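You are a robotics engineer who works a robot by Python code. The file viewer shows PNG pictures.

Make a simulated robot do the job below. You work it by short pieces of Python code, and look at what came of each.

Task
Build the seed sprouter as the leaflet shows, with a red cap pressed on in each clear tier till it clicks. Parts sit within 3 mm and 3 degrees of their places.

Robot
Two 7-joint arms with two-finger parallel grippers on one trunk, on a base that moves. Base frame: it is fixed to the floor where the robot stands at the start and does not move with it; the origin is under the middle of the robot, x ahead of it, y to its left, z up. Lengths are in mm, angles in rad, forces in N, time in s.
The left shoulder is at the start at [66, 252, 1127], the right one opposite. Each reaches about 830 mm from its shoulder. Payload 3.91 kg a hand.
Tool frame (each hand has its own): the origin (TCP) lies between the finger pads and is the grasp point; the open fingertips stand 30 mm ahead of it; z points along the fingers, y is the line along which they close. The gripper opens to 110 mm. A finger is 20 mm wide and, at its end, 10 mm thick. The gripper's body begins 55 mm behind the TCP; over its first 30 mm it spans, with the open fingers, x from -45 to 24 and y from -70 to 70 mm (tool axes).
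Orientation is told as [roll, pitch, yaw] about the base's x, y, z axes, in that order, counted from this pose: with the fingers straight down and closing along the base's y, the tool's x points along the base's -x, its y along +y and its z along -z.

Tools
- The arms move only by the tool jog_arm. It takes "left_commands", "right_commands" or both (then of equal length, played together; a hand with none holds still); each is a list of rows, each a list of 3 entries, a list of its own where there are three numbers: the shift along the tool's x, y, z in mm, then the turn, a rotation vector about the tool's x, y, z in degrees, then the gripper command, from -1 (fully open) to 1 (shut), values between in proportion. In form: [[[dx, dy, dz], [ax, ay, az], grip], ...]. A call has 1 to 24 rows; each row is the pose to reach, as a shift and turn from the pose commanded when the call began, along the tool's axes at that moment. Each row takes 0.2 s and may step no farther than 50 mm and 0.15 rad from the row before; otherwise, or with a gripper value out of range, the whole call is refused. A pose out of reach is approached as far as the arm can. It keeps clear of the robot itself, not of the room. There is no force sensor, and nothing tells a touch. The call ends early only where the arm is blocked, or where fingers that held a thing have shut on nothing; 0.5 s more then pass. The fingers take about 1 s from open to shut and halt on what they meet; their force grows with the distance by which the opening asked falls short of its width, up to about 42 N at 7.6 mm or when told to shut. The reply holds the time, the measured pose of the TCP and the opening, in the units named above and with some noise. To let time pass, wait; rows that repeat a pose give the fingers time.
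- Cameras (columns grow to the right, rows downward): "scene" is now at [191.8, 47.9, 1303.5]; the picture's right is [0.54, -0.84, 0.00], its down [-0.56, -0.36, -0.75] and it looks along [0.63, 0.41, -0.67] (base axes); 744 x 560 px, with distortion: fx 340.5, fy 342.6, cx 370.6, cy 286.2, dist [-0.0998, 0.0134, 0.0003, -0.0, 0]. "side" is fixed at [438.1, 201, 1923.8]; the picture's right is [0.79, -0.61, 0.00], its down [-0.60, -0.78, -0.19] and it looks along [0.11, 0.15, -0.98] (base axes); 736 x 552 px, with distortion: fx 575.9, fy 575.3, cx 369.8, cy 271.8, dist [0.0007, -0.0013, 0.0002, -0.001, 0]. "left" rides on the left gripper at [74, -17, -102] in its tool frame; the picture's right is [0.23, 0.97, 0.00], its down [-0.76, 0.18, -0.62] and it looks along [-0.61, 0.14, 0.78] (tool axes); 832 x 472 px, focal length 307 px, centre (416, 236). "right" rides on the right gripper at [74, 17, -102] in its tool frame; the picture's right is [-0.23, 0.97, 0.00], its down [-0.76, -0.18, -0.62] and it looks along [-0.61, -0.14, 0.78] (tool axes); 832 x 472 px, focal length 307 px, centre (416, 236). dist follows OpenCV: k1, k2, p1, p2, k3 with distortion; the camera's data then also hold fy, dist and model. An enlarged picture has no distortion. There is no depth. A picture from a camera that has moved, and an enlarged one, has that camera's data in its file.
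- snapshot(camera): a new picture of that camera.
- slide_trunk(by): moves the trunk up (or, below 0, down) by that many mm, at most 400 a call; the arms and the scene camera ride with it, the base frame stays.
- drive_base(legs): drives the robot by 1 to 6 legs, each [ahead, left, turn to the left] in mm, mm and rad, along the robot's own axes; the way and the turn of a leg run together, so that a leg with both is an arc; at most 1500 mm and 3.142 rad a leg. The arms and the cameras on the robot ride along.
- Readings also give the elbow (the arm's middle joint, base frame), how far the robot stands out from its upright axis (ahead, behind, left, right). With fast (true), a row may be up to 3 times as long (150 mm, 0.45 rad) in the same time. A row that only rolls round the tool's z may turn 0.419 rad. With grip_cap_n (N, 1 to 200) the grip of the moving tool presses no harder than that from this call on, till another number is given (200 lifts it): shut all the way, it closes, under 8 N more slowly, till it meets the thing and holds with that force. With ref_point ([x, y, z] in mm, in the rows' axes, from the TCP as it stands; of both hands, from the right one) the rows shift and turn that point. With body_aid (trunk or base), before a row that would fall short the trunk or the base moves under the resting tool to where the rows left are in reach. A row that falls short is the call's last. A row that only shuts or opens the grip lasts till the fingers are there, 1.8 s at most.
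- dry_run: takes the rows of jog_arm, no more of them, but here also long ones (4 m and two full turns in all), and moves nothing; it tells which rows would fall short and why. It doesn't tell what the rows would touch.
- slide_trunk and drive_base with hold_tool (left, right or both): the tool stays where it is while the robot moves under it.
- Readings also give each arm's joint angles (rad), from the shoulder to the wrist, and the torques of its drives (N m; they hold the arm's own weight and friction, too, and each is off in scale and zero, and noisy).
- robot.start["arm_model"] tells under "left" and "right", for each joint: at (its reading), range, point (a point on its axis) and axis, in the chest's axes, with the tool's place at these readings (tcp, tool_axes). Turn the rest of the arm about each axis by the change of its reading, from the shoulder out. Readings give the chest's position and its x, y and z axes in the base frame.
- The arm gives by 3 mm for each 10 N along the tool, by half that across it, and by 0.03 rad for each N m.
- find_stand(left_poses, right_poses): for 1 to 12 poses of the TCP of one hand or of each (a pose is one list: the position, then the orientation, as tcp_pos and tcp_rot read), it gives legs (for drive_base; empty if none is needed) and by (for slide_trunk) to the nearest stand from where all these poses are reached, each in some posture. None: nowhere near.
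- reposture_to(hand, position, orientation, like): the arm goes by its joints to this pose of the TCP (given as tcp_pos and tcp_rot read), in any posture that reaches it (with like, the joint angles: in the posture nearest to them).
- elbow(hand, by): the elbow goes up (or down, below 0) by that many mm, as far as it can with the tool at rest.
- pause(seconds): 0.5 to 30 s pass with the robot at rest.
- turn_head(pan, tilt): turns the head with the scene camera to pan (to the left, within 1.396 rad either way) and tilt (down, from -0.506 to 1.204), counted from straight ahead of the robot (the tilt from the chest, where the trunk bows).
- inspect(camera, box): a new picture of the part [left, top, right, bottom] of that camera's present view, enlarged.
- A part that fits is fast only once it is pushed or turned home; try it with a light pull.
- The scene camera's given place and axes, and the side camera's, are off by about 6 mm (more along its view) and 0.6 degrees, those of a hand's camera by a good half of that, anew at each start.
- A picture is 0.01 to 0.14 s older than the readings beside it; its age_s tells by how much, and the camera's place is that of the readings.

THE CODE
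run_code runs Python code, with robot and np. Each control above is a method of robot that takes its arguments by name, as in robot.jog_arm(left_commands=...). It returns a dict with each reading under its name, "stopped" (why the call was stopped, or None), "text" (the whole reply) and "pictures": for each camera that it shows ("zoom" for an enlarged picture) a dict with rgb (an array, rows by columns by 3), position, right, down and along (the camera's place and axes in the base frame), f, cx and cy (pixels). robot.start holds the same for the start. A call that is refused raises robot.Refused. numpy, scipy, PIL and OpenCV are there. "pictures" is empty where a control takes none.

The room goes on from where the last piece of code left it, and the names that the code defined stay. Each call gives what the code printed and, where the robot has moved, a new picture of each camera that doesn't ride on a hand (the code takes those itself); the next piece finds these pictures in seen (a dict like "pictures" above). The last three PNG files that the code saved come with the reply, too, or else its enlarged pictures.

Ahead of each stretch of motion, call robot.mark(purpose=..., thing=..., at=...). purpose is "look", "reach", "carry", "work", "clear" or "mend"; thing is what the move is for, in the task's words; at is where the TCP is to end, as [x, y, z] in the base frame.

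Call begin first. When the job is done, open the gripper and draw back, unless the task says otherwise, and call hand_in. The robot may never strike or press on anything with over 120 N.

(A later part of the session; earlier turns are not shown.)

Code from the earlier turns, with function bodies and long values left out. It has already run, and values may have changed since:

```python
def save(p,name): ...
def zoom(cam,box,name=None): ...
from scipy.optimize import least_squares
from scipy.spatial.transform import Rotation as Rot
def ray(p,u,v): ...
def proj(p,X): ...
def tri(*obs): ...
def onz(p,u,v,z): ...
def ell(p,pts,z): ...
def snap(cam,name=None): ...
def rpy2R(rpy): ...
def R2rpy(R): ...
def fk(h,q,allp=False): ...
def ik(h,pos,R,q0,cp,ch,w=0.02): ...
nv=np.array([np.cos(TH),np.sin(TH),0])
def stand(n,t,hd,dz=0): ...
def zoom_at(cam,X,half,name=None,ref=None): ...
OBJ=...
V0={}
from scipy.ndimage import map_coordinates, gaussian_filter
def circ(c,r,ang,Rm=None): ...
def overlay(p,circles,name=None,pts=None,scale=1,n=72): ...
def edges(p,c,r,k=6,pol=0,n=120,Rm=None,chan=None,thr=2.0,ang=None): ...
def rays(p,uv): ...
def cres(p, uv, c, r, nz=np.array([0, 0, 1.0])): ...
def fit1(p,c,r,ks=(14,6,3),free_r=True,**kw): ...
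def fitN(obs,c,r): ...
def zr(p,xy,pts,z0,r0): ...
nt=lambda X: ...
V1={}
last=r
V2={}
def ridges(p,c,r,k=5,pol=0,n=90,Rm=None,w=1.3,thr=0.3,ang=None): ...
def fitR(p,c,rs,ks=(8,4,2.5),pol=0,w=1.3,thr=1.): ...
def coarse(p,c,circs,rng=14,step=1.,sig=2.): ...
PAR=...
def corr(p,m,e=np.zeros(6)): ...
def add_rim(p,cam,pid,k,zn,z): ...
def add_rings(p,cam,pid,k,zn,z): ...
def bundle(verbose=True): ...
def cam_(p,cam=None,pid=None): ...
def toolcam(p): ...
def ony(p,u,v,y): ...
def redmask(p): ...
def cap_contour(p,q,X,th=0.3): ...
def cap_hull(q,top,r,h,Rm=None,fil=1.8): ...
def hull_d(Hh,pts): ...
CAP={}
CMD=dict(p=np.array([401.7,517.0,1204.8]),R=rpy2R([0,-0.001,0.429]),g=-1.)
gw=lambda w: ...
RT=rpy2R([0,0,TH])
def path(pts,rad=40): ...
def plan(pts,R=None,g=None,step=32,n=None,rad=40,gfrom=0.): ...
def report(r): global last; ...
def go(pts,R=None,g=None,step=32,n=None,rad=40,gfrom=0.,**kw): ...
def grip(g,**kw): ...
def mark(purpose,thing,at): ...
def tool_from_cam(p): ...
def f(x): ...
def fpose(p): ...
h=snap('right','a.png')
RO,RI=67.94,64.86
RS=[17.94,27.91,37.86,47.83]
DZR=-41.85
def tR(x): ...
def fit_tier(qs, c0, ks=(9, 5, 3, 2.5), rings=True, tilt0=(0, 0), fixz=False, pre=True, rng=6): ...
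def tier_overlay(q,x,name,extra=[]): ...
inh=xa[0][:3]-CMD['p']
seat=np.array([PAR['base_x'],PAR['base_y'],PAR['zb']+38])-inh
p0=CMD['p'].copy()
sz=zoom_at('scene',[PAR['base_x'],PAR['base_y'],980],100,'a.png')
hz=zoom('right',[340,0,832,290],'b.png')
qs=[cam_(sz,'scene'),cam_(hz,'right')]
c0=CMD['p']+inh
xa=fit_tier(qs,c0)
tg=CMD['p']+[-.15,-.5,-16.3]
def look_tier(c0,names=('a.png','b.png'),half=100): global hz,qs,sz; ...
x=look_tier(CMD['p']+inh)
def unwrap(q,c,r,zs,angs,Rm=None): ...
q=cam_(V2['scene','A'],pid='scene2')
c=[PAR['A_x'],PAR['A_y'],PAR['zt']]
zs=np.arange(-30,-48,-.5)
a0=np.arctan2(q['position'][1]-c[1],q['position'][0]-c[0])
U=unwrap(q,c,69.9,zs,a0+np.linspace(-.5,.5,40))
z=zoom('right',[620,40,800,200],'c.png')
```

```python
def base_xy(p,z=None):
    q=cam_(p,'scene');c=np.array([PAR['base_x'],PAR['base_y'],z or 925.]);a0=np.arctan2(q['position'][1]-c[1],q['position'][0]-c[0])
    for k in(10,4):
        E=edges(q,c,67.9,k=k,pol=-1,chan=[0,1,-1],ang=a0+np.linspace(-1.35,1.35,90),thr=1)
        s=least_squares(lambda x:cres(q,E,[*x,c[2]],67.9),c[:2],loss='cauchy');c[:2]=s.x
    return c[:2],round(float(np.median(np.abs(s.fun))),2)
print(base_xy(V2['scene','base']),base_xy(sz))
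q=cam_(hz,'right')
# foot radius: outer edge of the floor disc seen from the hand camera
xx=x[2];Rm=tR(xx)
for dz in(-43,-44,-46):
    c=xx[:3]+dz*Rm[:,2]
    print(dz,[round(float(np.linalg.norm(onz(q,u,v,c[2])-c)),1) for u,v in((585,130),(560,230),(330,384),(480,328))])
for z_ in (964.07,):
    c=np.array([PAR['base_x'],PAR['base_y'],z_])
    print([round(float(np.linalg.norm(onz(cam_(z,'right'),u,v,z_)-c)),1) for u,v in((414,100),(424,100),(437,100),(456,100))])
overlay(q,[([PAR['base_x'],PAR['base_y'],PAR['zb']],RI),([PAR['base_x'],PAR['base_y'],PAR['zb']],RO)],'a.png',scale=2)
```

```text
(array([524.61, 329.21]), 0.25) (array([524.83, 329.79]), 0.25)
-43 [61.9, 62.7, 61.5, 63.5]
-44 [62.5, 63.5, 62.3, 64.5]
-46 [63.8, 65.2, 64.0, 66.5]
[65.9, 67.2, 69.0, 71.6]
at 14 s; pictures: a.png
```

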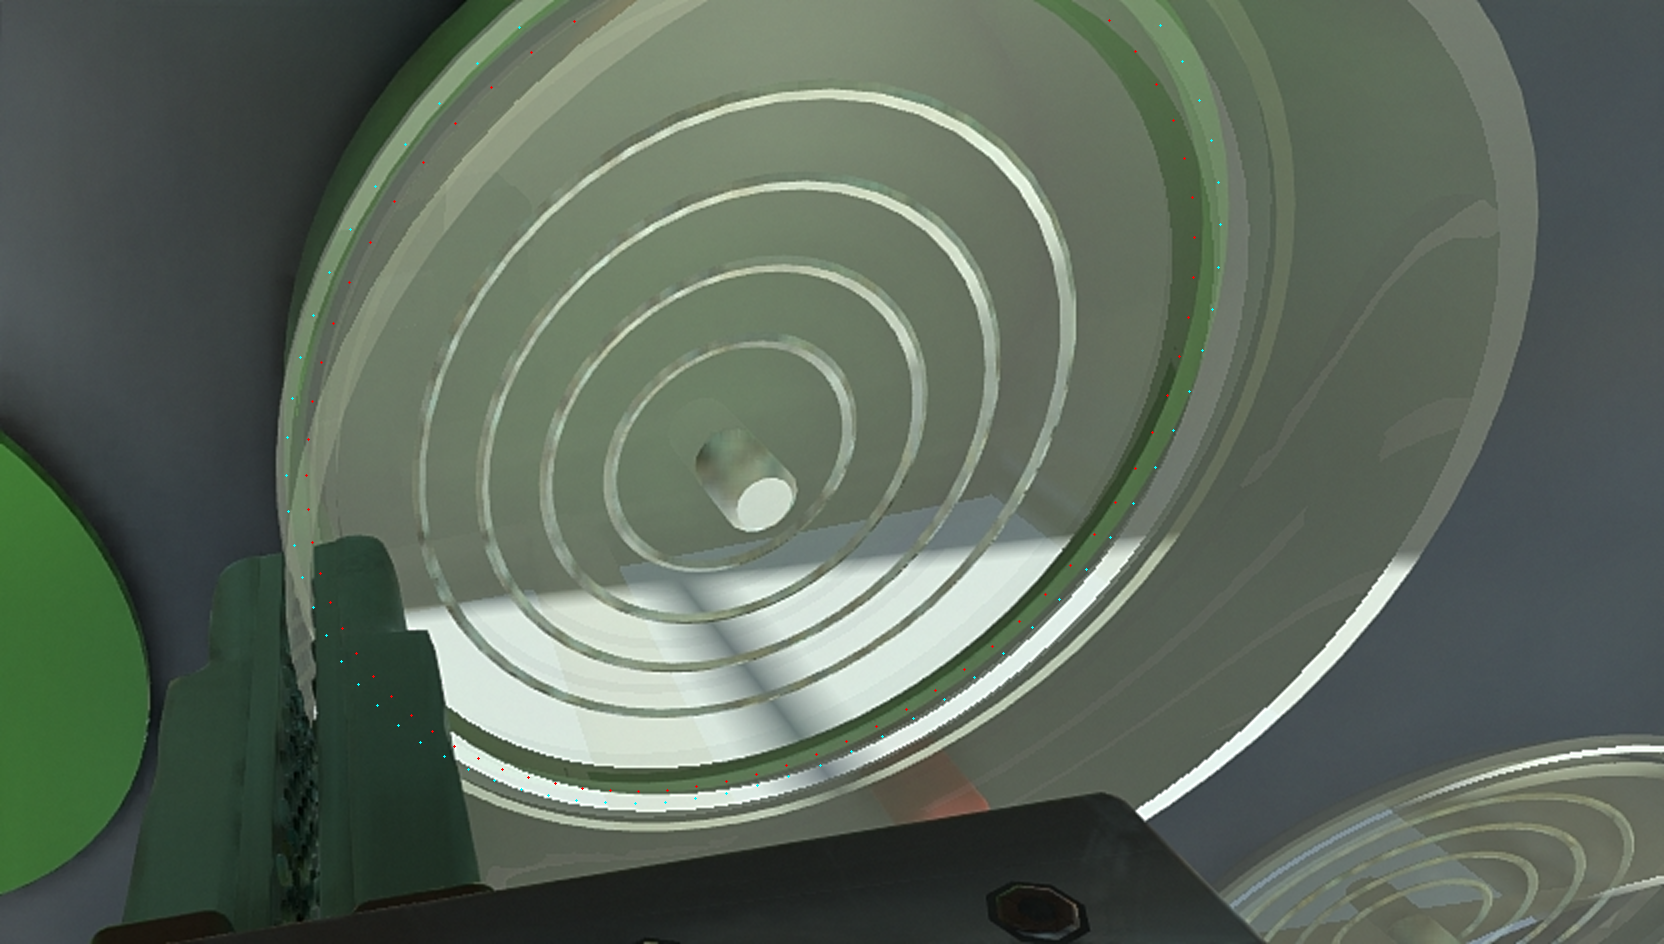

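```python
def lean(m): return Rot.from_rotvec(nv*m/1000).as_matrix()@RT
p_free=CMD['p'].copy()
tg=CMD['p']+[0,0,-3.5]
mark('work','clear tier',tg)
go([tg],R=lean(-22),n=3)
x=look_tier([524.6,330,1003])
```

```text
t 15.5 stopped None | cmd [ 539.68  263.04 1004.96] meas [540.1, 265.8, 1009.6] [0.004, -0.018, 0.229] w 3.0
   q [2.283, 1.155, -1.576, 2.264, 1.758, -1.662, 1.321] tau [7.33, -4.38, 5.93, -0.74, 0.22, -0.6, -0.09] chest [113.7, 380.0, 1136.8]
F [ 540.6   265.72 1009.9 ] [0.92 2.68 4.94] [  1.75 -17.73 229.52]
both (array([ 525.16,  330.08, 1004.57,   19.78,  -14.64]), 0.39, 793) 
scene (array([ 524.99,  330.15, 1004.76,   19.37,  -12.82]), 0.24, 444) 
hand (array([ 525.46,  329.75, 1004.15,   28.99,  -19.55]), 0.4, 330)
at 15 s; pictures: scene, side, a.png, b.png
```

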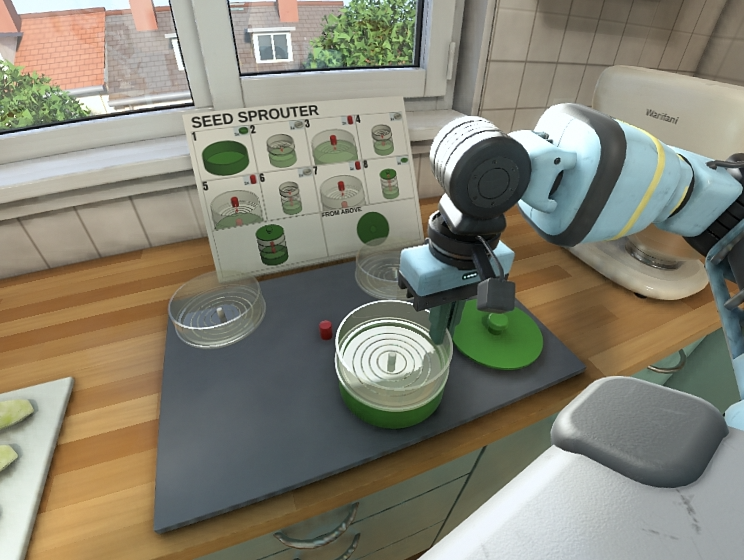

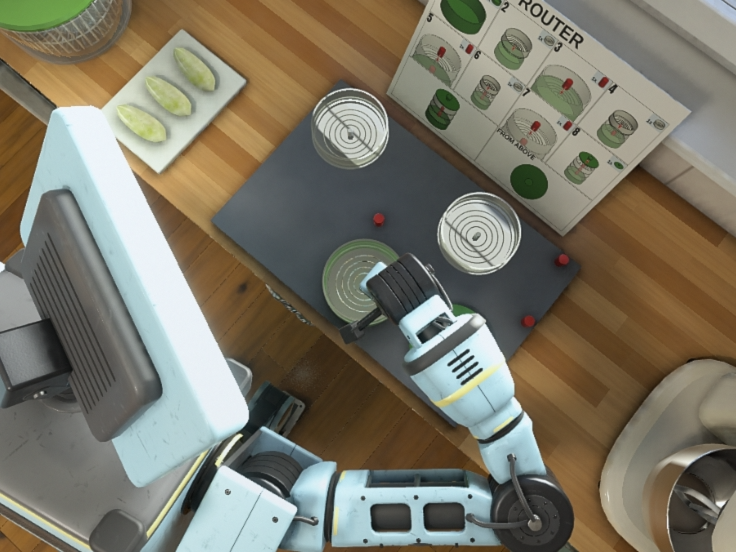

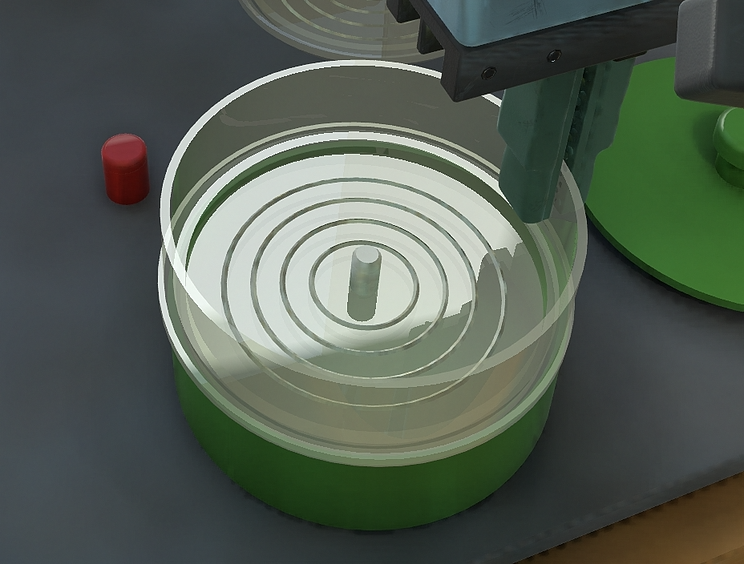

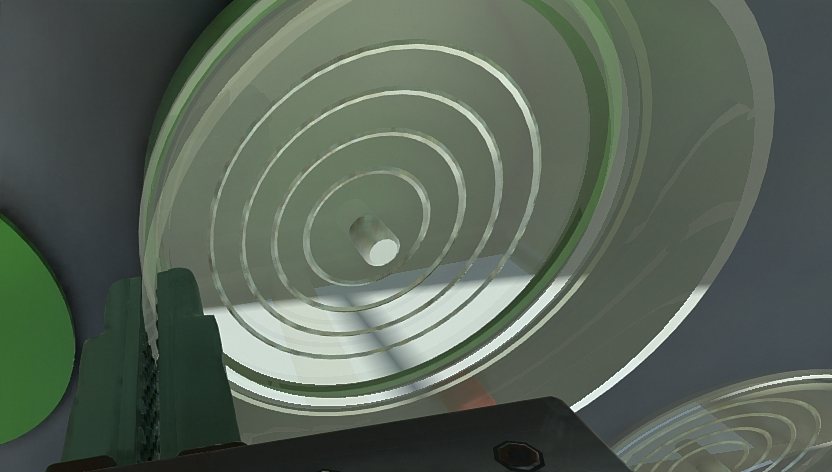

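```python
print(base_xy(sz))
tg=np.array([539.68-.8,263.04-.8,1013.0])
mark('mend','clear tier',tg)
go([tg],R=lean(5),n=3)
x=look_tier([524.6,330,1006]);print(base_xy(sz))
```

```text
(array([525.27, 329.93]), 0.24)
t 16.3 stopped None | cmd [ 538.88  262.24 1013.  ] meas [538.5, 262.7, 1014.4] [0.004, 0.001, 0.229] w 2.9
   q [2.288, 1.159, -1.569, 2.257, 1.784, -1.676, 1.312] tau [9.32, -3.16, 9.85, -0.22, 0.16, 0.08, -0.06] chest [114.3, 380.2, 1136.7]
F [ 539.84  264.95 1013.2 ] [0.96 2.71 0.2 ] [  4.33   0.51 228.01]
both (array([ 523.97,  328.13, 1008.04,    8.  ,    0.97]), 0.42, 676) 
scene (array([ 524.08,  328.07, 1007.81,    2.99,    1.97]), 0.24, 445) 
hand (array([ 524.44,  329.21, 1007.53,    3.92,   -1.87]), 0.56, 350)
(array([524.74, 329.11]), 0.21)
at 16 s; pictures: scene, side, a.png, b.png
```

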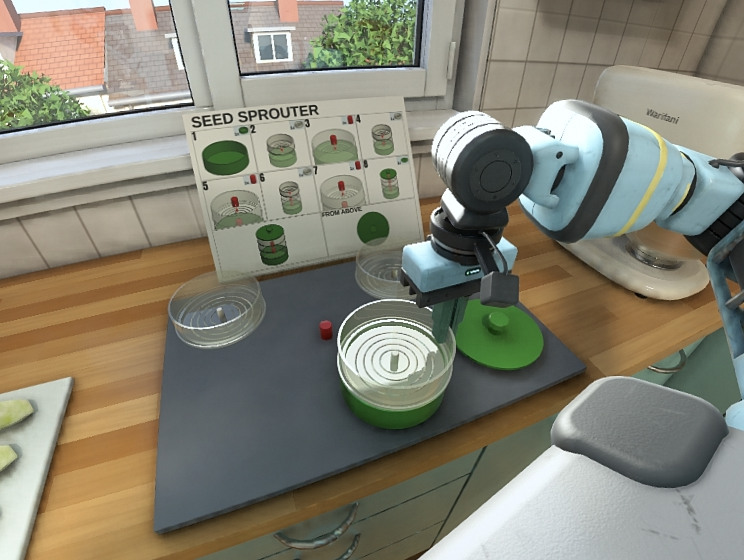

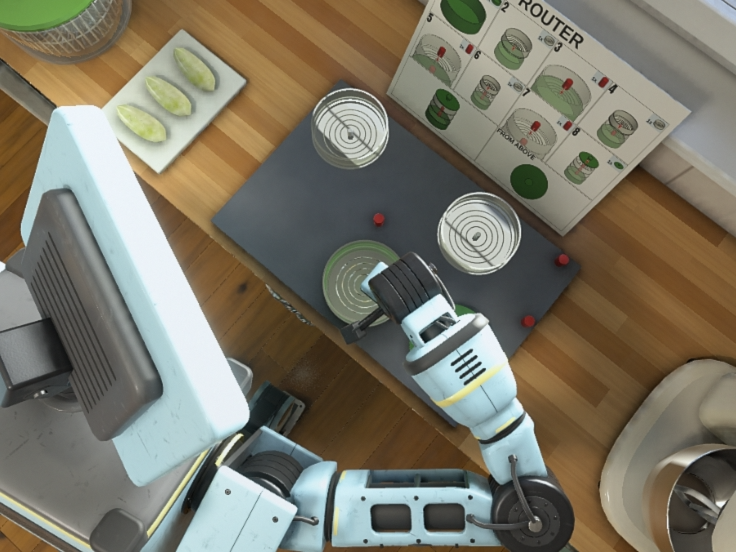

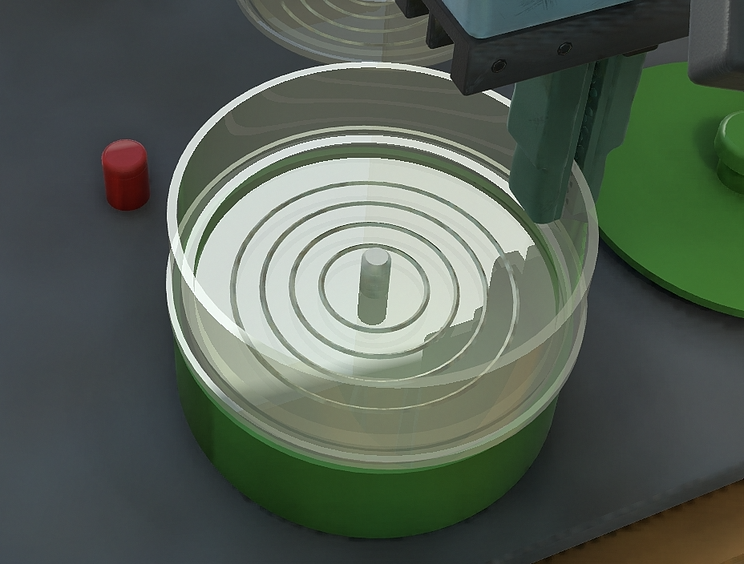

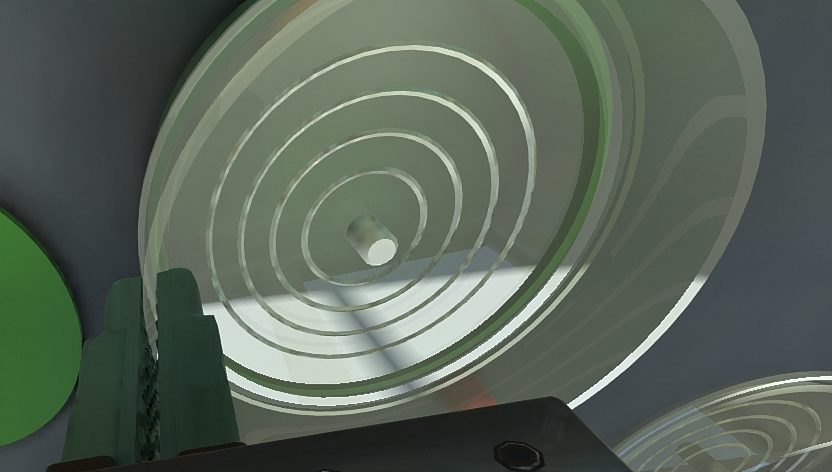

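```python
BB=np.array(base_xy(V2['scene','base'])[0])-[PAR['base_x'],PAR['base_y']]
def rel(xs):
    b=np.array(base_xy(sz)[0])-BB;c=xs[:3]-42*tR(xs)[:,2];print('base',b,'foot - base',c[:2]-b);return c[:2]-b
tg=CMD['p']+[.25,.55,-3.0]
mark('carry','clear tier',tg+[0,0,-3])
go([tg],n=2)
x=look_tier([524.3,329,1005]);e=rel(x[1])
```

```text
t 17.1 stopped None | cmd [ 539.13  262.79 1010.  ] meas [538.6, 264.1, 1011.3] [0.004, 0.001, 0.227] w 2.9
   q [2.281, 1.157, -1.571, 2.257, 1.777, -1.669, 1.316] tau [9.42, -4.28, 9.52, -0.45, 0.06, 0.11, -0.12] chest [114.5, 380.2, 1136.7]
F [ 539.77  265.84 1012.32] [0.64 3.05 2.32] [  4.62   0.16 227.37]
both (array([ 524.22,  329.09, 1005.08,    3.78,    1.44]), 0.31, 628) 
scene (array([ 524.23,  329.08, 1005.04,    2.56,    2.  ]), 0.25, 447) 
hand (array([ 524.35,  330.1 , 1006.78,    0.79,   -3.89]), 0.58, 352)
base [524.38 329.25] foot - base [-0.23 -0.06]
at 17 s; pictures: scene, side, a.png, b.png
```

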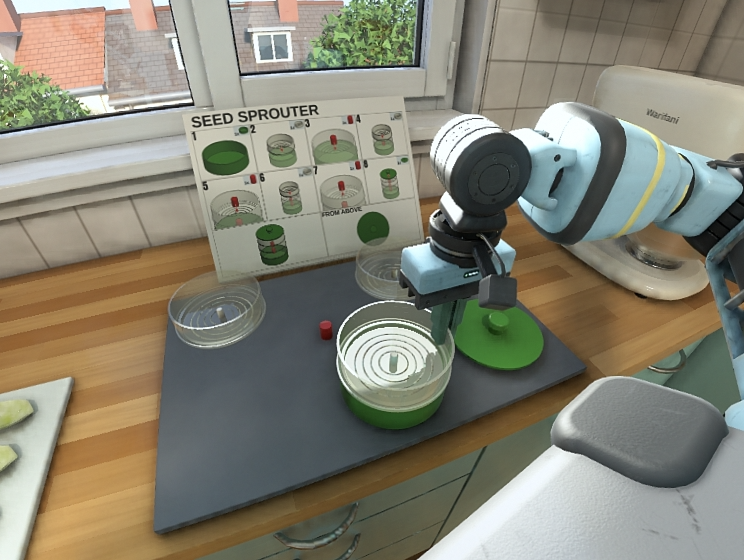

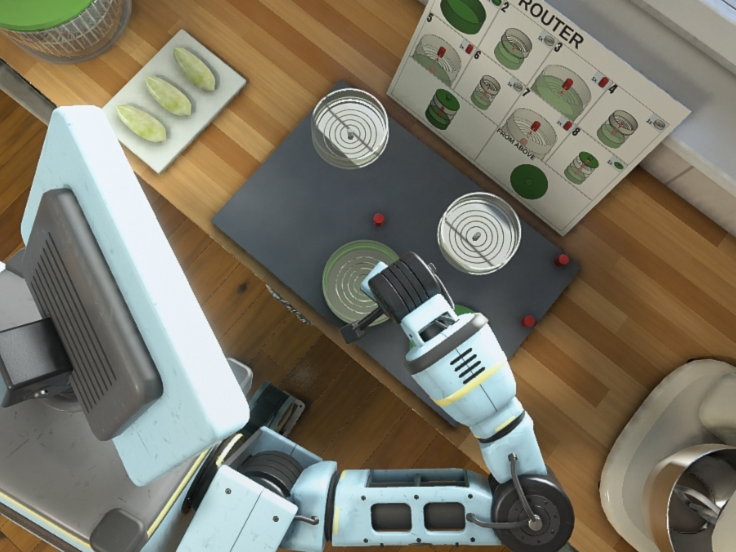

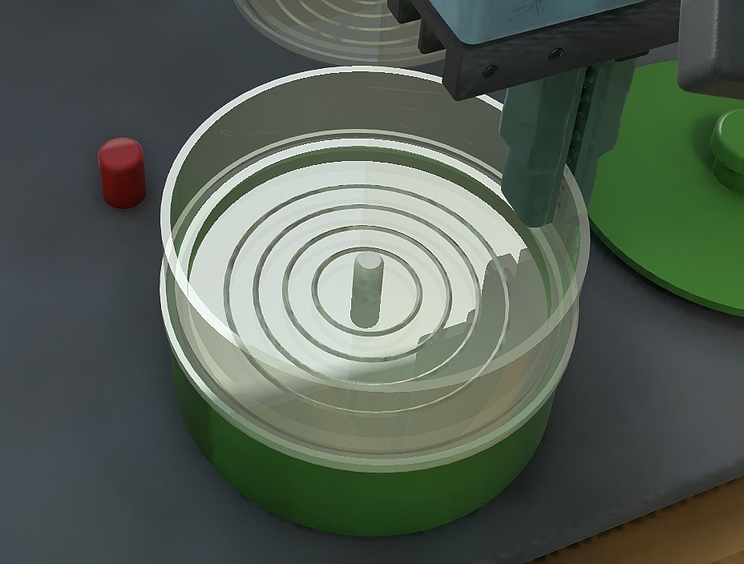

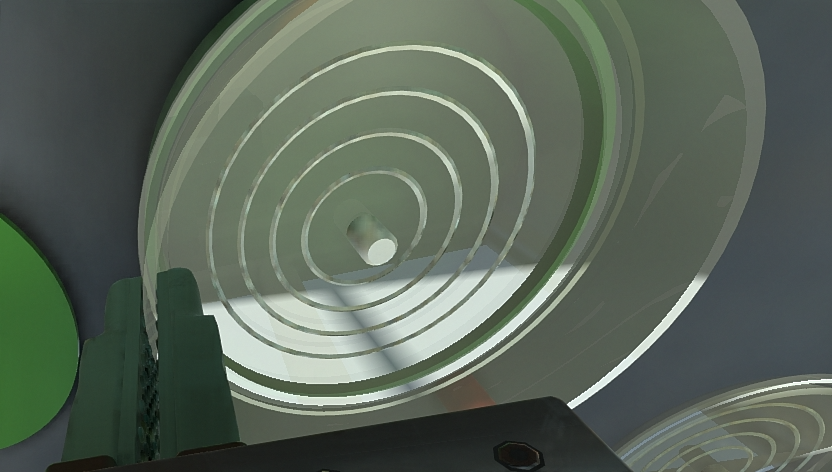

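```python
tg=CMD['p']+[0,-.1,-3.8]
mark('carry','clear tier',tg)
go([tg],n=2)
x=look_tier([524.3,329,1002]);e=rel(x[1])
```

```text
t 17.7 stopped None | cmd [ 539.13  262.69 1006.2 ] meas [538.6, 263.6, 1009.0] [0.006, 0.0, 0.227] w 2.9
   q [2.276, 1.157, -1.573, 2.26, 1.77, -1.663, 1.316] tau [8.21, -3.81, 8.52, -0.41, 0.37, 0.11, -0.11] chest [114.2, 380.1, 1136.8]
F [ 538.54  264.57 1007.67] [-0.59  1.88  1.47] [  3.33  -0.28 226.73]
both (array([ 523.95,  329.12, 1002.17,   -4.8 ,    4.  ]), 0.5, 725) 
scene (array([ 523.86,  329.2 , 1002.6 ,    3.01,    0.41]), 0.25, 446) 
hand (array([ 523.16,  328.85, 1002.02,   -0.87,   -5.46]), 0.6, 350)
base [524.4  329.24] foot - base [-0.56  0.08]
at 18 s; pictures: scene, side, a.png, b.png
```

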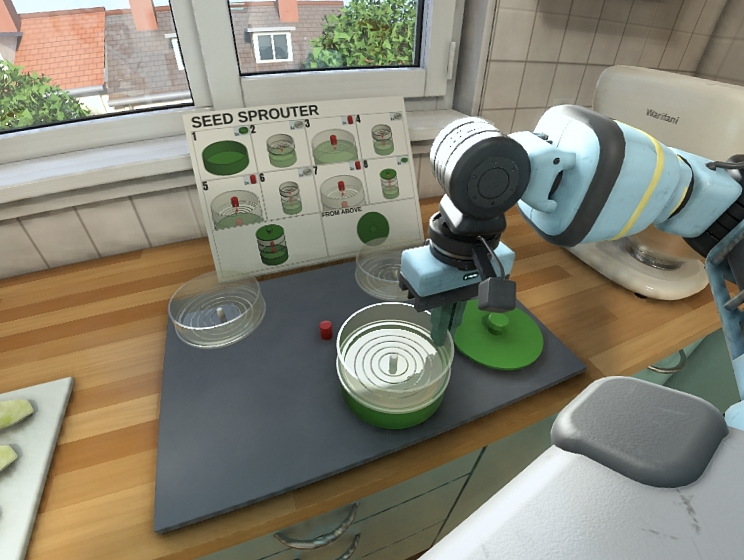

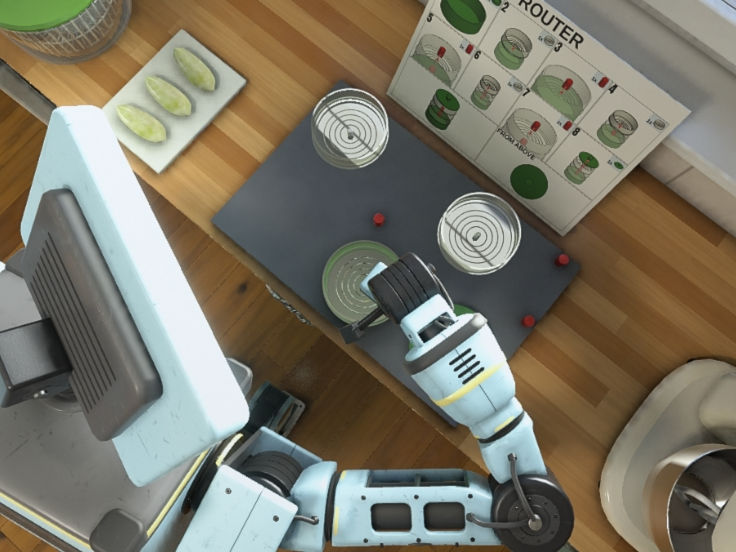

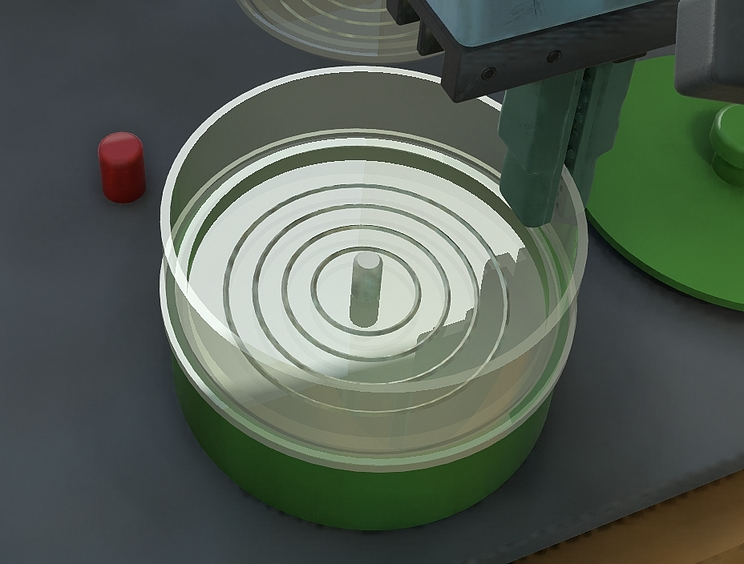

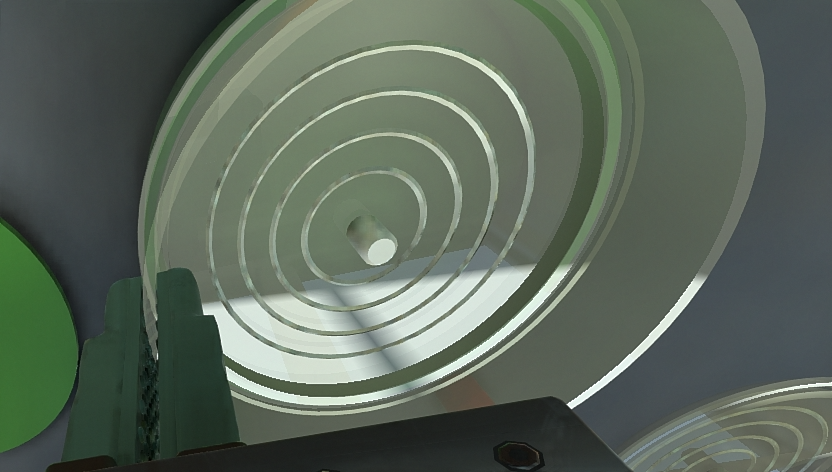

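```python
def fit_caps():
    for k in('c1','c2','c3'):
        ob=[]
        for nm,V in(('0',V0),('1',V1),('2',V2)):
            for (cam,kk),p in V.items():
                if kk==k and not(nm=='0' and cam=='scene'):
                    q=cam_(p,pid=cam+nm);ob.append((q,cap_contour(p,q,np.array(OBJ[k])+[-6,-4,5])))
        x0=CAP[k]
        s=least_squares(lambda d:np.concatenate([hull_d(cap_hull(q,(x0+d-1)[:3],*(x0+d-1)[3:]),c)+.5 for q,c in ob]),np.ones(5),loss='cauchy',f_scale=1.5,diff_step=1e-2)
        CAP[k]=x0+s.x-1;print(k,CAP[k])
fit_caps()
T1cmd=CMD['p'].copy()
mark('clear','clear tier',CMD['p'])
grip(gw(38))
gc=CAP['c1'][:3]+[0,0,13]-np.array([0,1.2,0])
mark('reach','red cap',gc)
p0=CMD['p'].copy()
go([np.r_[p0[:2],1062],np.r_[gc[:2],1062],gc+[0,0,30]],R=RT,rad=25,step=38)
hz=zoom('right',[330,110,510,260],'a.png');print(fpose(hz)[0]-CMD['p'],R2rpy(fpose(hz)[1])*1000)
sz=zoom_at('scene',CAP['c1'][:3]+[0,0,10],62,'b.png')
szt=zoom_at('scene',[524,329,967],100,'c.png')
T1=fit_tier([cam_(szt,'scene')],[524,329,1002.3]);print(T1)
```

```text
c1 [616.61 410.46 947.95   8.86  24.18]
c2 [826.69 160.06 947.94   8.97  24.16]
c3 [711.   114.01 947.98   8.95  24.15]
t 18.5 stopped None | cmd [ 539.13  262.69 1006.2 ] meas [539.3, 264.1, 1006.5] [0.006, 0.0, 0.227] w 38.0
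   q [2.272, 1.159, -1.576, 2.262, 1.765, -1.66, 1.318] tau [8.86, -2.99, 9.42, -0.56, 0.07, -0.07, -0.19] chest [114.3, 380.1, 1136.7]
t 20.9 stopped None | cmd [616.61 409.26 990.95] meas [616.7, 411.9, 990.0] [0.006, 0.0, 0.227] w 38.0
   q [2.197, 0.674, -1.614, 1.735, 1.693, -1.595, 1.265] tau [13.61, -1.54, 10.62, 0.06, 0.05, -0.03, -0.17] chest [114.6, 380.7, 1136.6]
[ 2.1   3.9  -0.05] [  5.12  -2.34 226.21]
(array([ 524.1 ,  329.33, 1002.11,   -0.41,   -0.3 ]), 0.24, 466)
at 21 s; pictures: scene, side, a.png, b.png, c.png
```

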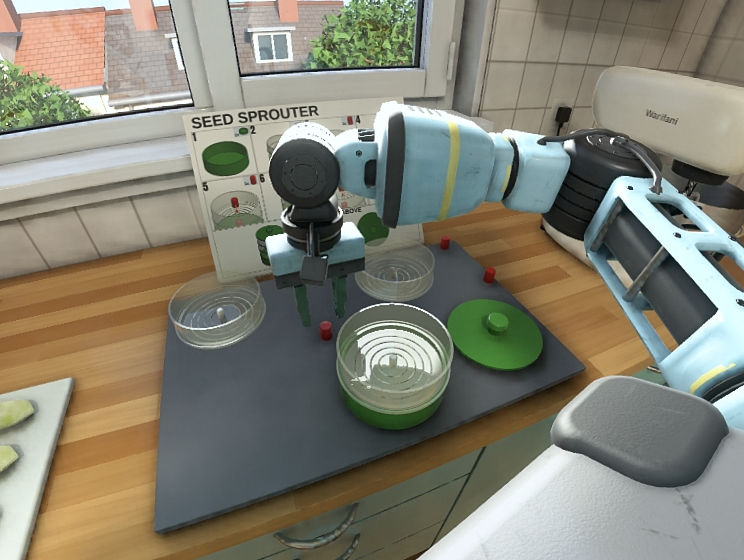

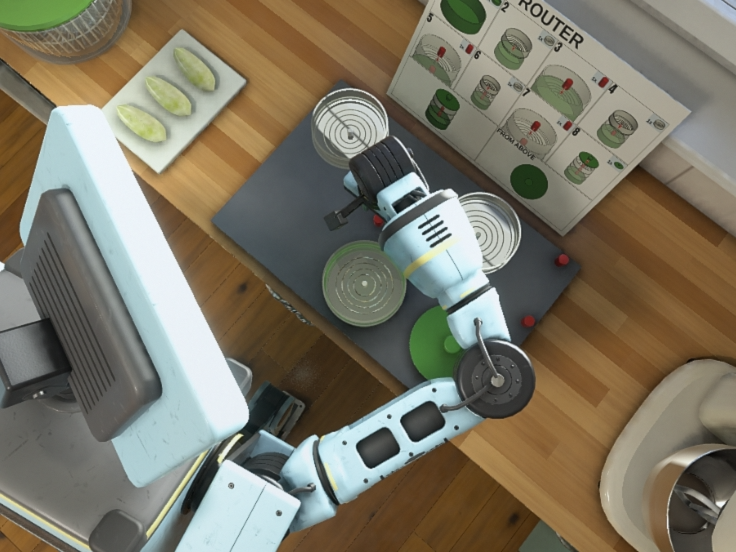

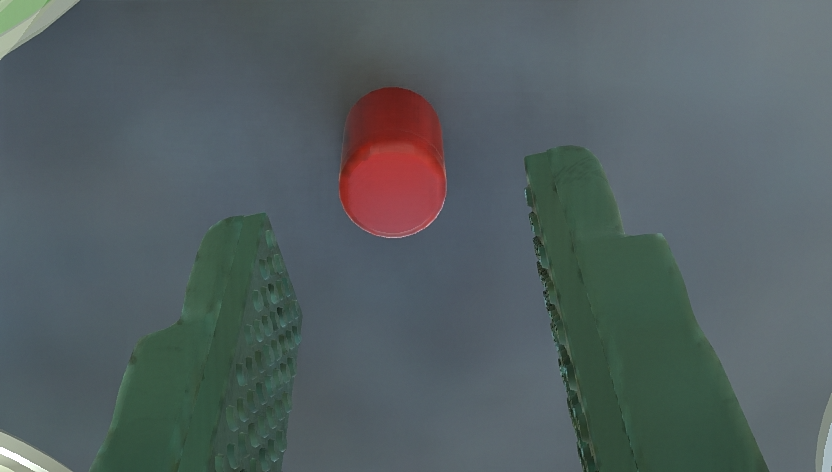

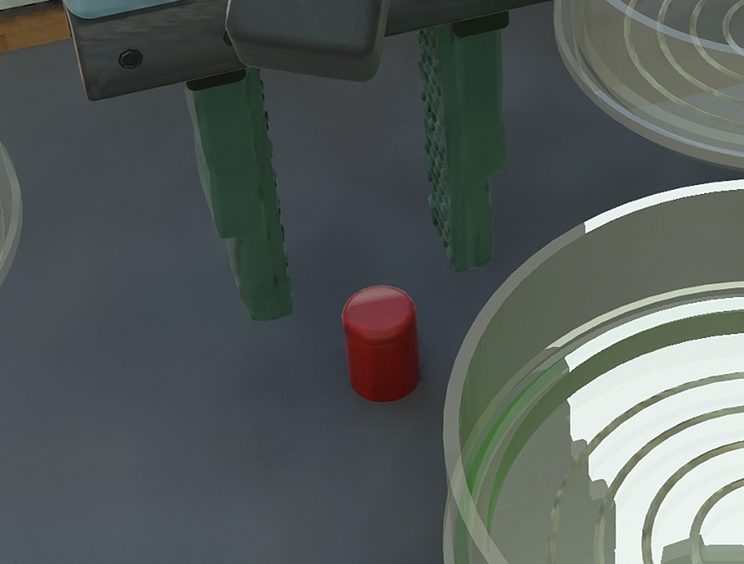

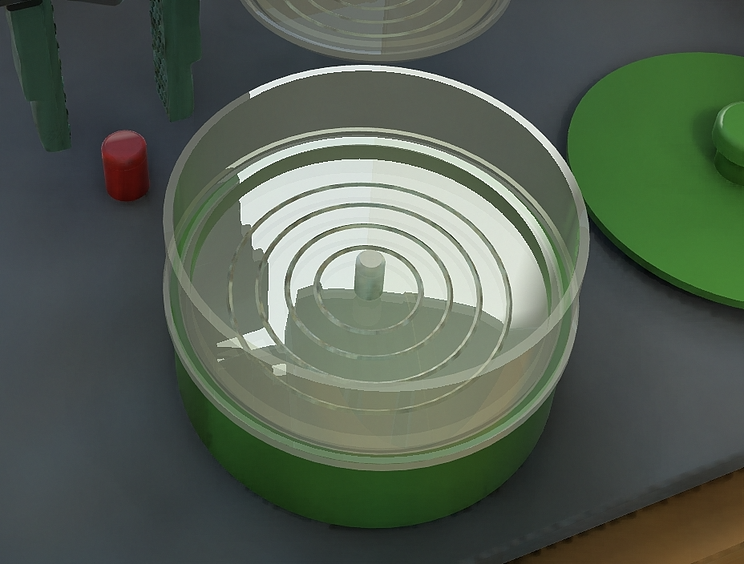

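```python
CR,CHH=8.9,24.1
def fit_cap(qs,top,free=(0,1,2),Rm=None,masks=None):
    top=np.array(top,float);free=list(free)
    ob=[(q,cap_contour(q,q,top-[0,0,12])) for q in qs]
    if masks: ob=[(q,c[m(q,c)]) for (q,c),m in zip(ob,masks)]
    def X(d):
        x=top.copy();x[free]+=d-1;return x
    d=np.ones(len(free))
    for fs in(8,2,1):
        s=least_squares(lambda d:np.concatenate([hull_d(cap_hull(q,X(d),CR,CHH,Rm),c)+.5 for q,c in ob]),d,loss='cauchy',f_scale=fs,
           jac=lambda d:np.stack([(np.concatenate([hull_d(cap_hull(q,X(d+e*.03),CR,CHH,Rm),c)-hull_d(cap_hull(q,X(d-e*.03),CR,CHH,Rm),c) for q,c in ob]))/.06 for e in np.eye(len(d))],1));d=s.x
    return X(d),round(float(np.median(np.abs(s.fun))),2)
def sync(hz):
    F,R=fpose(hz);R2=rpy2R(last['right_tcp_rot'])
    CMD['p']=F.copy();CMD['R']=Rot.from_matrix([R,R2]).mean().as_matrix();print('sync',F,R2rpy(CMD['R'])*1000)
qh=cam_(hz,'right');qc=cam_(sz,'scene');top=CAP['c1'][:3]
a=fit_cap([qh],top,(0,1));print(a,fit_cap([qh],top),fit_cap([qc],top,(0,1)),fit_cap([qh,qc],top))
F,R=fpose(hz)
print('fingers by scene',(onz(qc,293,315,F[2]-30)+onz(qc,455,271,F[2]-30))/2+9.26*nv, F+30*R[:,2])
sync(hz)
gc=a[0]+[0,0,13]
mark('reach','red cap',gc)
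go([gc],R=RT,g=gw(30),n=3)
hz=zoom('right',[330,110,510,260]);F,R=fpose(hz);a=fit_cap([cam_(hz,'right')],top,(0,1));print(a,R.T@(a[0]-F),R2rpy(R)*1000)
```

```text
(array([617.35, 411.14, 947.95]), 0.43) (array([617.49, 411.15, 947.64]), 0.42) (array([616.44, 410.27, 947.95]), 0.4) (array([617.84, 411.1 , 946.81]), 1.31)
fingers by scene [617.92 412.24 960.9 ] [618.74 413.32 960.9 ]
sync [618.71 413.15 990.9 ] [  5.56  -1.17 226.6 ]
t 22.2 stopped None | cmd [617.35 411.14 960.95] meas [614.8, 409.7, 961.2] [-0.004, 0.005, 0.228] w 28.9
   q [2.159, 0.675, -1.665, 1.751, 1.656, -1.539, 1.272] tau [13.72, -0.54, 11.08, 0.03, 0.13, -0.2, -0.2] chest [113.8, 380.5, 1141.8]
(array([615.71, 410.45, 947.95]), 1.12) [-0.34 -0.37 12.25] [ -4.65   3.69 227.01]
at 22 s; pictures: scene, side, 122_zoom.png
```

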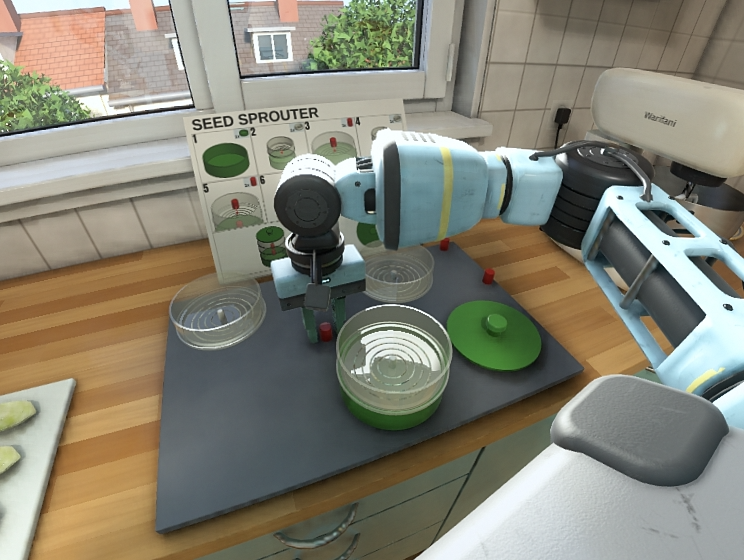

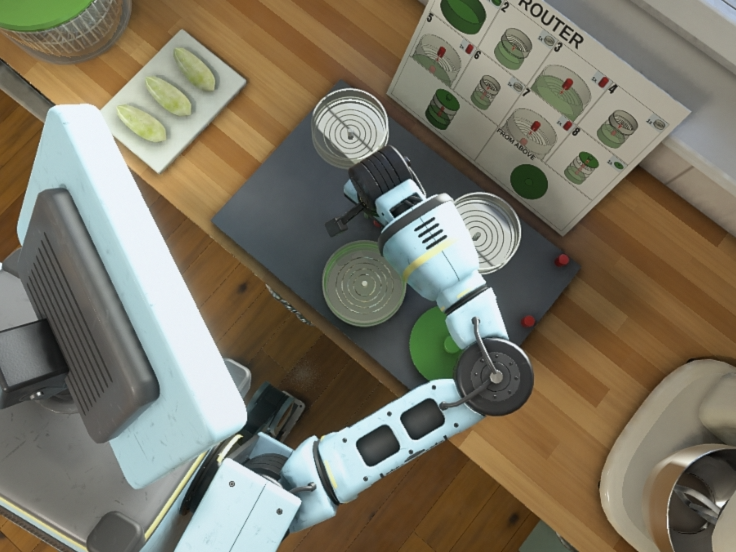

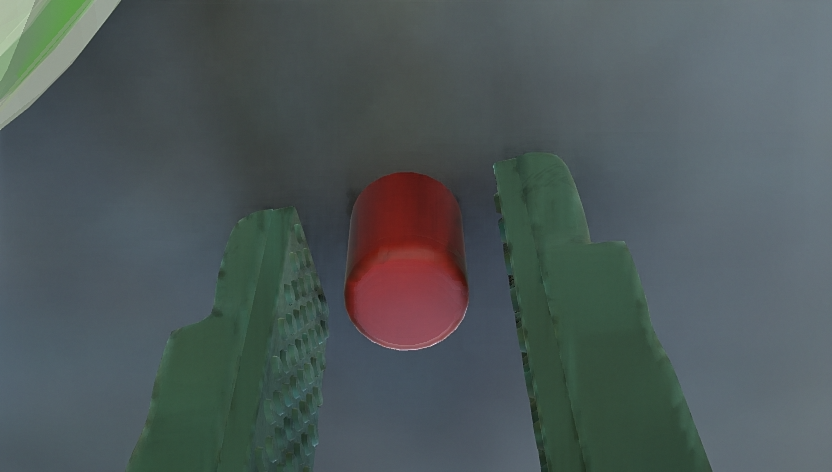

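```python
hz_open=hz
grip(1)
hz_g=zoom('right',[330,110,510,260],'c.png')
CMD['p']=np.array([616.2,410.6,960.6]);CMD['R']=rpy2R([-.0045,.0035,.226])
tg=np.r_[T1[0][:2],T1[0][2]-26.3+36.7+7]
mark('carry','red cap',tg-[0,0,7])
p0=CMD['p'].copy()
go([np.r_[p0[:2],1062],np.r_[tg[:2],1062],tg],R=rpy2R([-.001,.003,.226]),rad=25,step=36)
hz=zoom('right',[310,70,530,250],'a.png');print(fpose(hz)[0]-CMD['p'],R2rpy(fpose(hz)[1])*1000)
sz=zoom_at('scene',np.r_[tg[:2],975],62,'b.png')
```

```text
t 22.8 stopped None | cmd [617.35 411.14 960.95] meas [614.7, 409.5, 961.4] [-0.004, 0.004, 0.226] w 16.5
   q [2.159, 0.675, -1.665, 1.751, 1.656, -1.539, 1.272] tau [12.81, -1.19, 11.04, -0.31, 0.14, -0.07, -0.11] chest [113.6, 380.4, 1141.8]
t 25.4 stopped None | cmd [ 524.1   329.33 1019.51] meas [523.0, 329.1, 1020.9] [-0.004, 0.005, 0.226] w 16.6
   q [2.293, 0.932, -1.583, 2.199, 1.803, -1.639, 1.478] tau [10.27, -2.1, 9.37, -0.92, 0.04, -0.08, -0.14] chest [113.3, 380.5, 1138.6]
[-2.11 -0.62  0.85] [ -5.21   4.26 226.69]
at 25 s; pictures: scene, side, c.png, a.png, b.png
```

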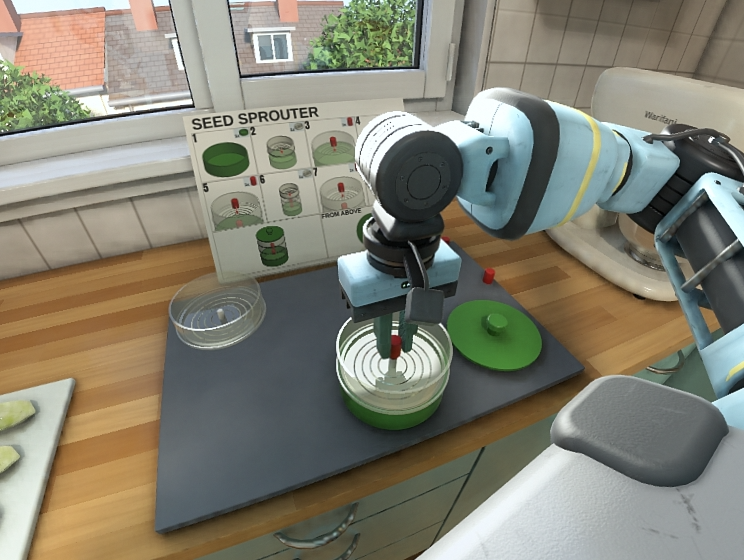

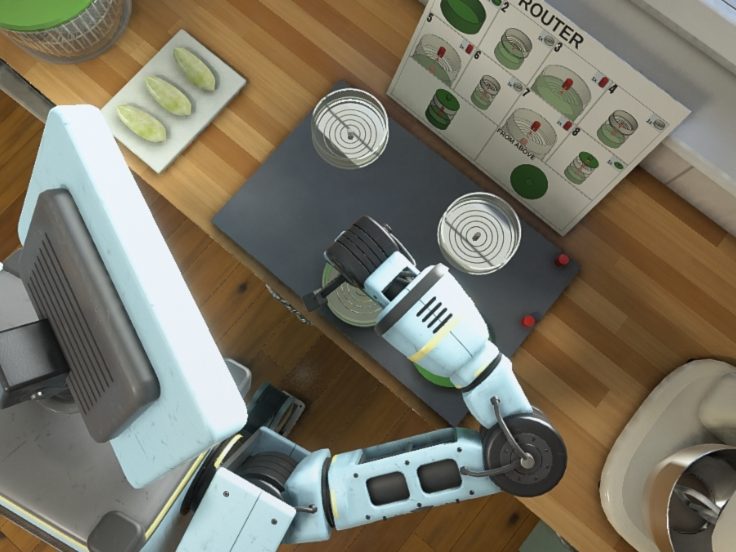

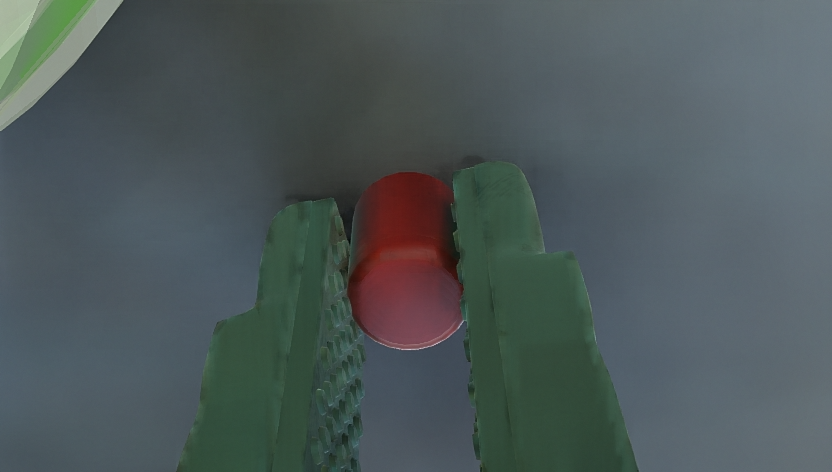

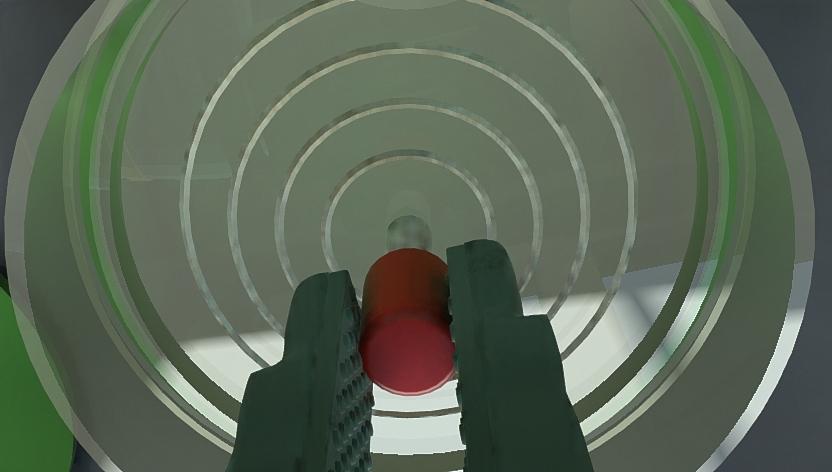

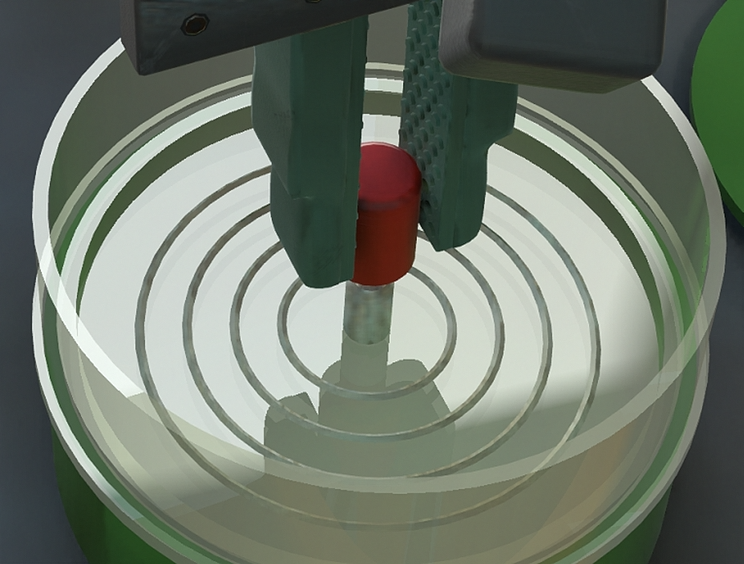

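```python
def fit_tier3(q,c0,ks=(9,5,3,2.5)):
    x=np.array(c0[:3],float);x[:2]=coarse(q,x,[(x[2],RO),(x[2],RI)]+[(x[2]+DZR,r) for r in RS],rng=4,step=.5)
    for k in ks:
        ob=[(0,r,edges(q,x,r,k=k,pol=pol,chan=[0,1,0],thr=1.5),1.) for r,pol in((RO,-1),(RI,1))]+[(DZR,r,ridges(q,x+[0,0,DZR],r,k=k,thr=1.,n=60),.5) for r in RS]
        ob=[o for o in ob if len(o[2])>5]
        s=least_squares(lambda x:np.concatenate([cres(q,E,x+[0,0,dz],r)*w for dz,r,E,w in ob]),x,loss='cauchy',f_scale=max(.5,k/5));x=s.x
    s2=least_squares(lambda x:np.concatenate([cres(q,E,x+[0,0,dz],r)*w for dz,r,E,w in ob if dz==0]),x,loss='cauchy',f_scale=.5)
    return x,s2.x,round(float(np.median(np.abs(s.fun))),2)
def notfinger(q,c):
    im=gaussian_filter(np.asarray(q['rgb']).astype(float),(1,1,0));m=c.mean(0);d=c-m;d/=np.linalg.norm(d,axis=1)[:,None]
    o=np.clip(c+d*5,0,[im.shape[1]-1,im.shape[0]-1]).astype(int);px=im[o[:,1],o[:,0]]
    return ~((px[:,1]>px[:,0]*1.22))
def shift(q,d): q=dict(q);q['position']=q['position']+d;return q
def cap_rel(T,zin,show=False):
    qh=cam_(hz,'right');qc=cam_(sz,'scene');F,R=fpose(hz)
    th=fit_tier3(qh,T);tc=fit_tier3(qc,T);print('tier hand',th,'\ntier scene',tc)
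    top=F+R@[0,0,zin]
    ch=fit_cap([qh],top,(0,1),masks=[notfinger]);print('cap in tool',R.T@(ch[0]-F),ch[1])
    print('hand: cap top - tier',ch[0]-th[0],ch[0]-th[1])
    zrel=(ch[0]-th[1])[2]
    cc=fit_cap([qc],tc[0]+[0,0,zrel],(0,1),masks=[notfinger]);print('scene: cap top - tier',cc[0]-tc[0],cc[1])
    cb=fit_cap([shift(qh,-th[1]),shift(qc,-tc[0])],[0,0,zrel],masks=[notfinger]*2);print('both',cb)
    return ch[0]-th[1],cc[0]-tc[0],cb[0]
F,R=fpose(hz_open);a=fit_cap([cam_(hz_open,'right')],CAP['c1'][:3]);print('free depth',a,R.T@(a[0]-F))
e=cap_rel(T1[0],12.6)
```

```text
free depth (array([616.55, 410.49, 946.48]), 0.49) [-1.17 -0.52 13.72]
tier hand (array([ 522.06,  328.58, 1002.37]), array([ 522.05,  328.58, 1002.37]), 0.31) 
tier scene (array([ 523.93,  329.38, 1002.12]), array([ 523.94,  329.39, 1002.14]), 0.27)
cap in tool [-0.94  0.32 12.59] 5.82
hand: cap top - tier [0.73 0.58 5.4 ] [0.75 0.58 5.4 ]
scene: cap top - tier [0.7  0.44 5.4 ] 1.1
both (array([1.7 , 0.2 , 3.83]), 3.31)
at 25 s; pictures: none, as the robot has not moved
```

```python
def cap_edges(q,top,k,Rm=None):
    im=gaussian_filter(np.asarray(q['rgb']).astype(float),(.7,.7,0));Hh=cap_hull(q,top,CR,CHH,Rm)
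    Hc=np.r_[Hh,Hh[:1]];sl=np.r_[0,np.cumsum(np.linalg.norm(np.diff(Hc,axis=0),axis=1))];ss=np.linspace(0,sl[-1],100,endpoint=False)
    P=np.stack([np.interp(ss,sl,Hc[:,i]) for i in(0,1)],1);t=np.roll(P,-1,0)-np.roll(P,1,0);t/=np.linalg.norm(t,axis=1)[:,None]
    n=np.stack([t[:,1],-t[:,0]],1);n*=np.sign(((P-P.mean(0))*n).sum(1))[:,None];s=np.arange(-k-4,k+4.01,.25);out=[]
    for p,m in zip(P,n):
        pr=np.stack([map_coordinates(im[...,i],[p[1]+s*m[1],p[0]+s*m[0]],order=1) for i in range(3)],1)
        g=np.linalg.norm(gaussian_filter(np.gradient(pr,.25,axis=0),(1.5,0)),axis=1);g[np.abs(s)>k]=0;i=g.argmax()
        a,b=pr[max(i-14,0)],pr[min(i+14,len(s)-1)]
        if g[i]>3 and abs(s[i])<k-.3 and (a[0]-a[1])>(b[0]-b[1])+8 and a[0]>a[1]: out.append([*(p+s[i]*m),b[1]>b[0]*1.25])
    return np.array(out).reshape(-1,3)
def fit_cap(qs,top,free=(0,1,2),Rm=None,masks=None,ks=(14,6,3),dbg=None):
    x=np.array(top,float);free=list(free)
    for k in ks:
        ob=[(q,cap_edges(q,x,k,Rm)) for q in qs];ob=[(q,E[E[:,2]==0,:2]) for q,E in ob]
        def X(d):
            y=x.copy();y[free]+=d-1;return y
        f=lambda d:np.concatenate([hull_d(cap_hull(q,X(d),CR,CHH,Rm),c) for q,c in ob])
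        s=least_squares(f,np.ones(len(free)),loss='cauchy',f_scale=max(.7,k/4),jac=lambda d:np.stack([(f(d+e*.03)-f(d-e*.03))/.06 for e in np.eye(len(d))],1));x=X(s.x)
    if dbg: overlay(ob[0][0],[(x-[0,0,CHH],CR),(x-[0,0,1.8],CR)],dbg,pts=ob[0][1],n=24)
    return x,round(float(np.median(np.abs(s.fun))),2),len(s.fun)
F,R=fpose(hz_open);q=cam_(hz_open,'right')
for fr in((0,1),(0,1,2)):
    a=fit_cap([q],CAP['c1'][:3],fr);print(a,R.T@(a[0]-F))
print(fit_cap([cam_(V2['scene','c1'],pid='scene2'),cam_(V0['side','c1'],pid='side0')],CAP['c1'][:3],ks=(4,3)))
e=cap_rel(T1[0],13.)
F,R=fpose(hz);print(fit_cap([cam_(hz,'right')],F+R@[0,0,13],(0,1),dbg='a.png'))
print(fit_cap([cam_(sz,'scene')],T1[0][:3]+e[1],(0,1),dbg='b.png'))
```

```text
(array([615.89, 410.47, 947.95]), 0.5, 100) [-0.52 -0.4  12.25]
(array([615.74, 410.45, 948.22]), 0.44, 100) [-0.36 -0.38 11.98]
(array([616.6 , 410.28, 948.11]), 0.26, 197)
tier hand (array([ 522.06,  328.58, 1002.37]), array([ 522.05,  328.58, 1002.37]), 0.31) 
tier scene (array([ 523.93,  329.38, 1002.12]), array([ 523.94,  329.39, 1002.14]), 0.27)
cap in tool [-0.87 -0.16 13.  ] 0.31
hand: cap top - tier [0.77 0.09 5.  ] [0.79 0.09 5.  ]
scene: cap top - tier [0.89 0.05 5.  ] 0.2
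both (array([0.56, 0.13, 5.41]), 0.2, 104)
(array([ 522.83,  328.67, 1007.37]), 0.31, 63)
(array([ 524.83,  329.42, 1007.12]), 0.21, 47)
at 25 s; pictures: a.png, b.png
```

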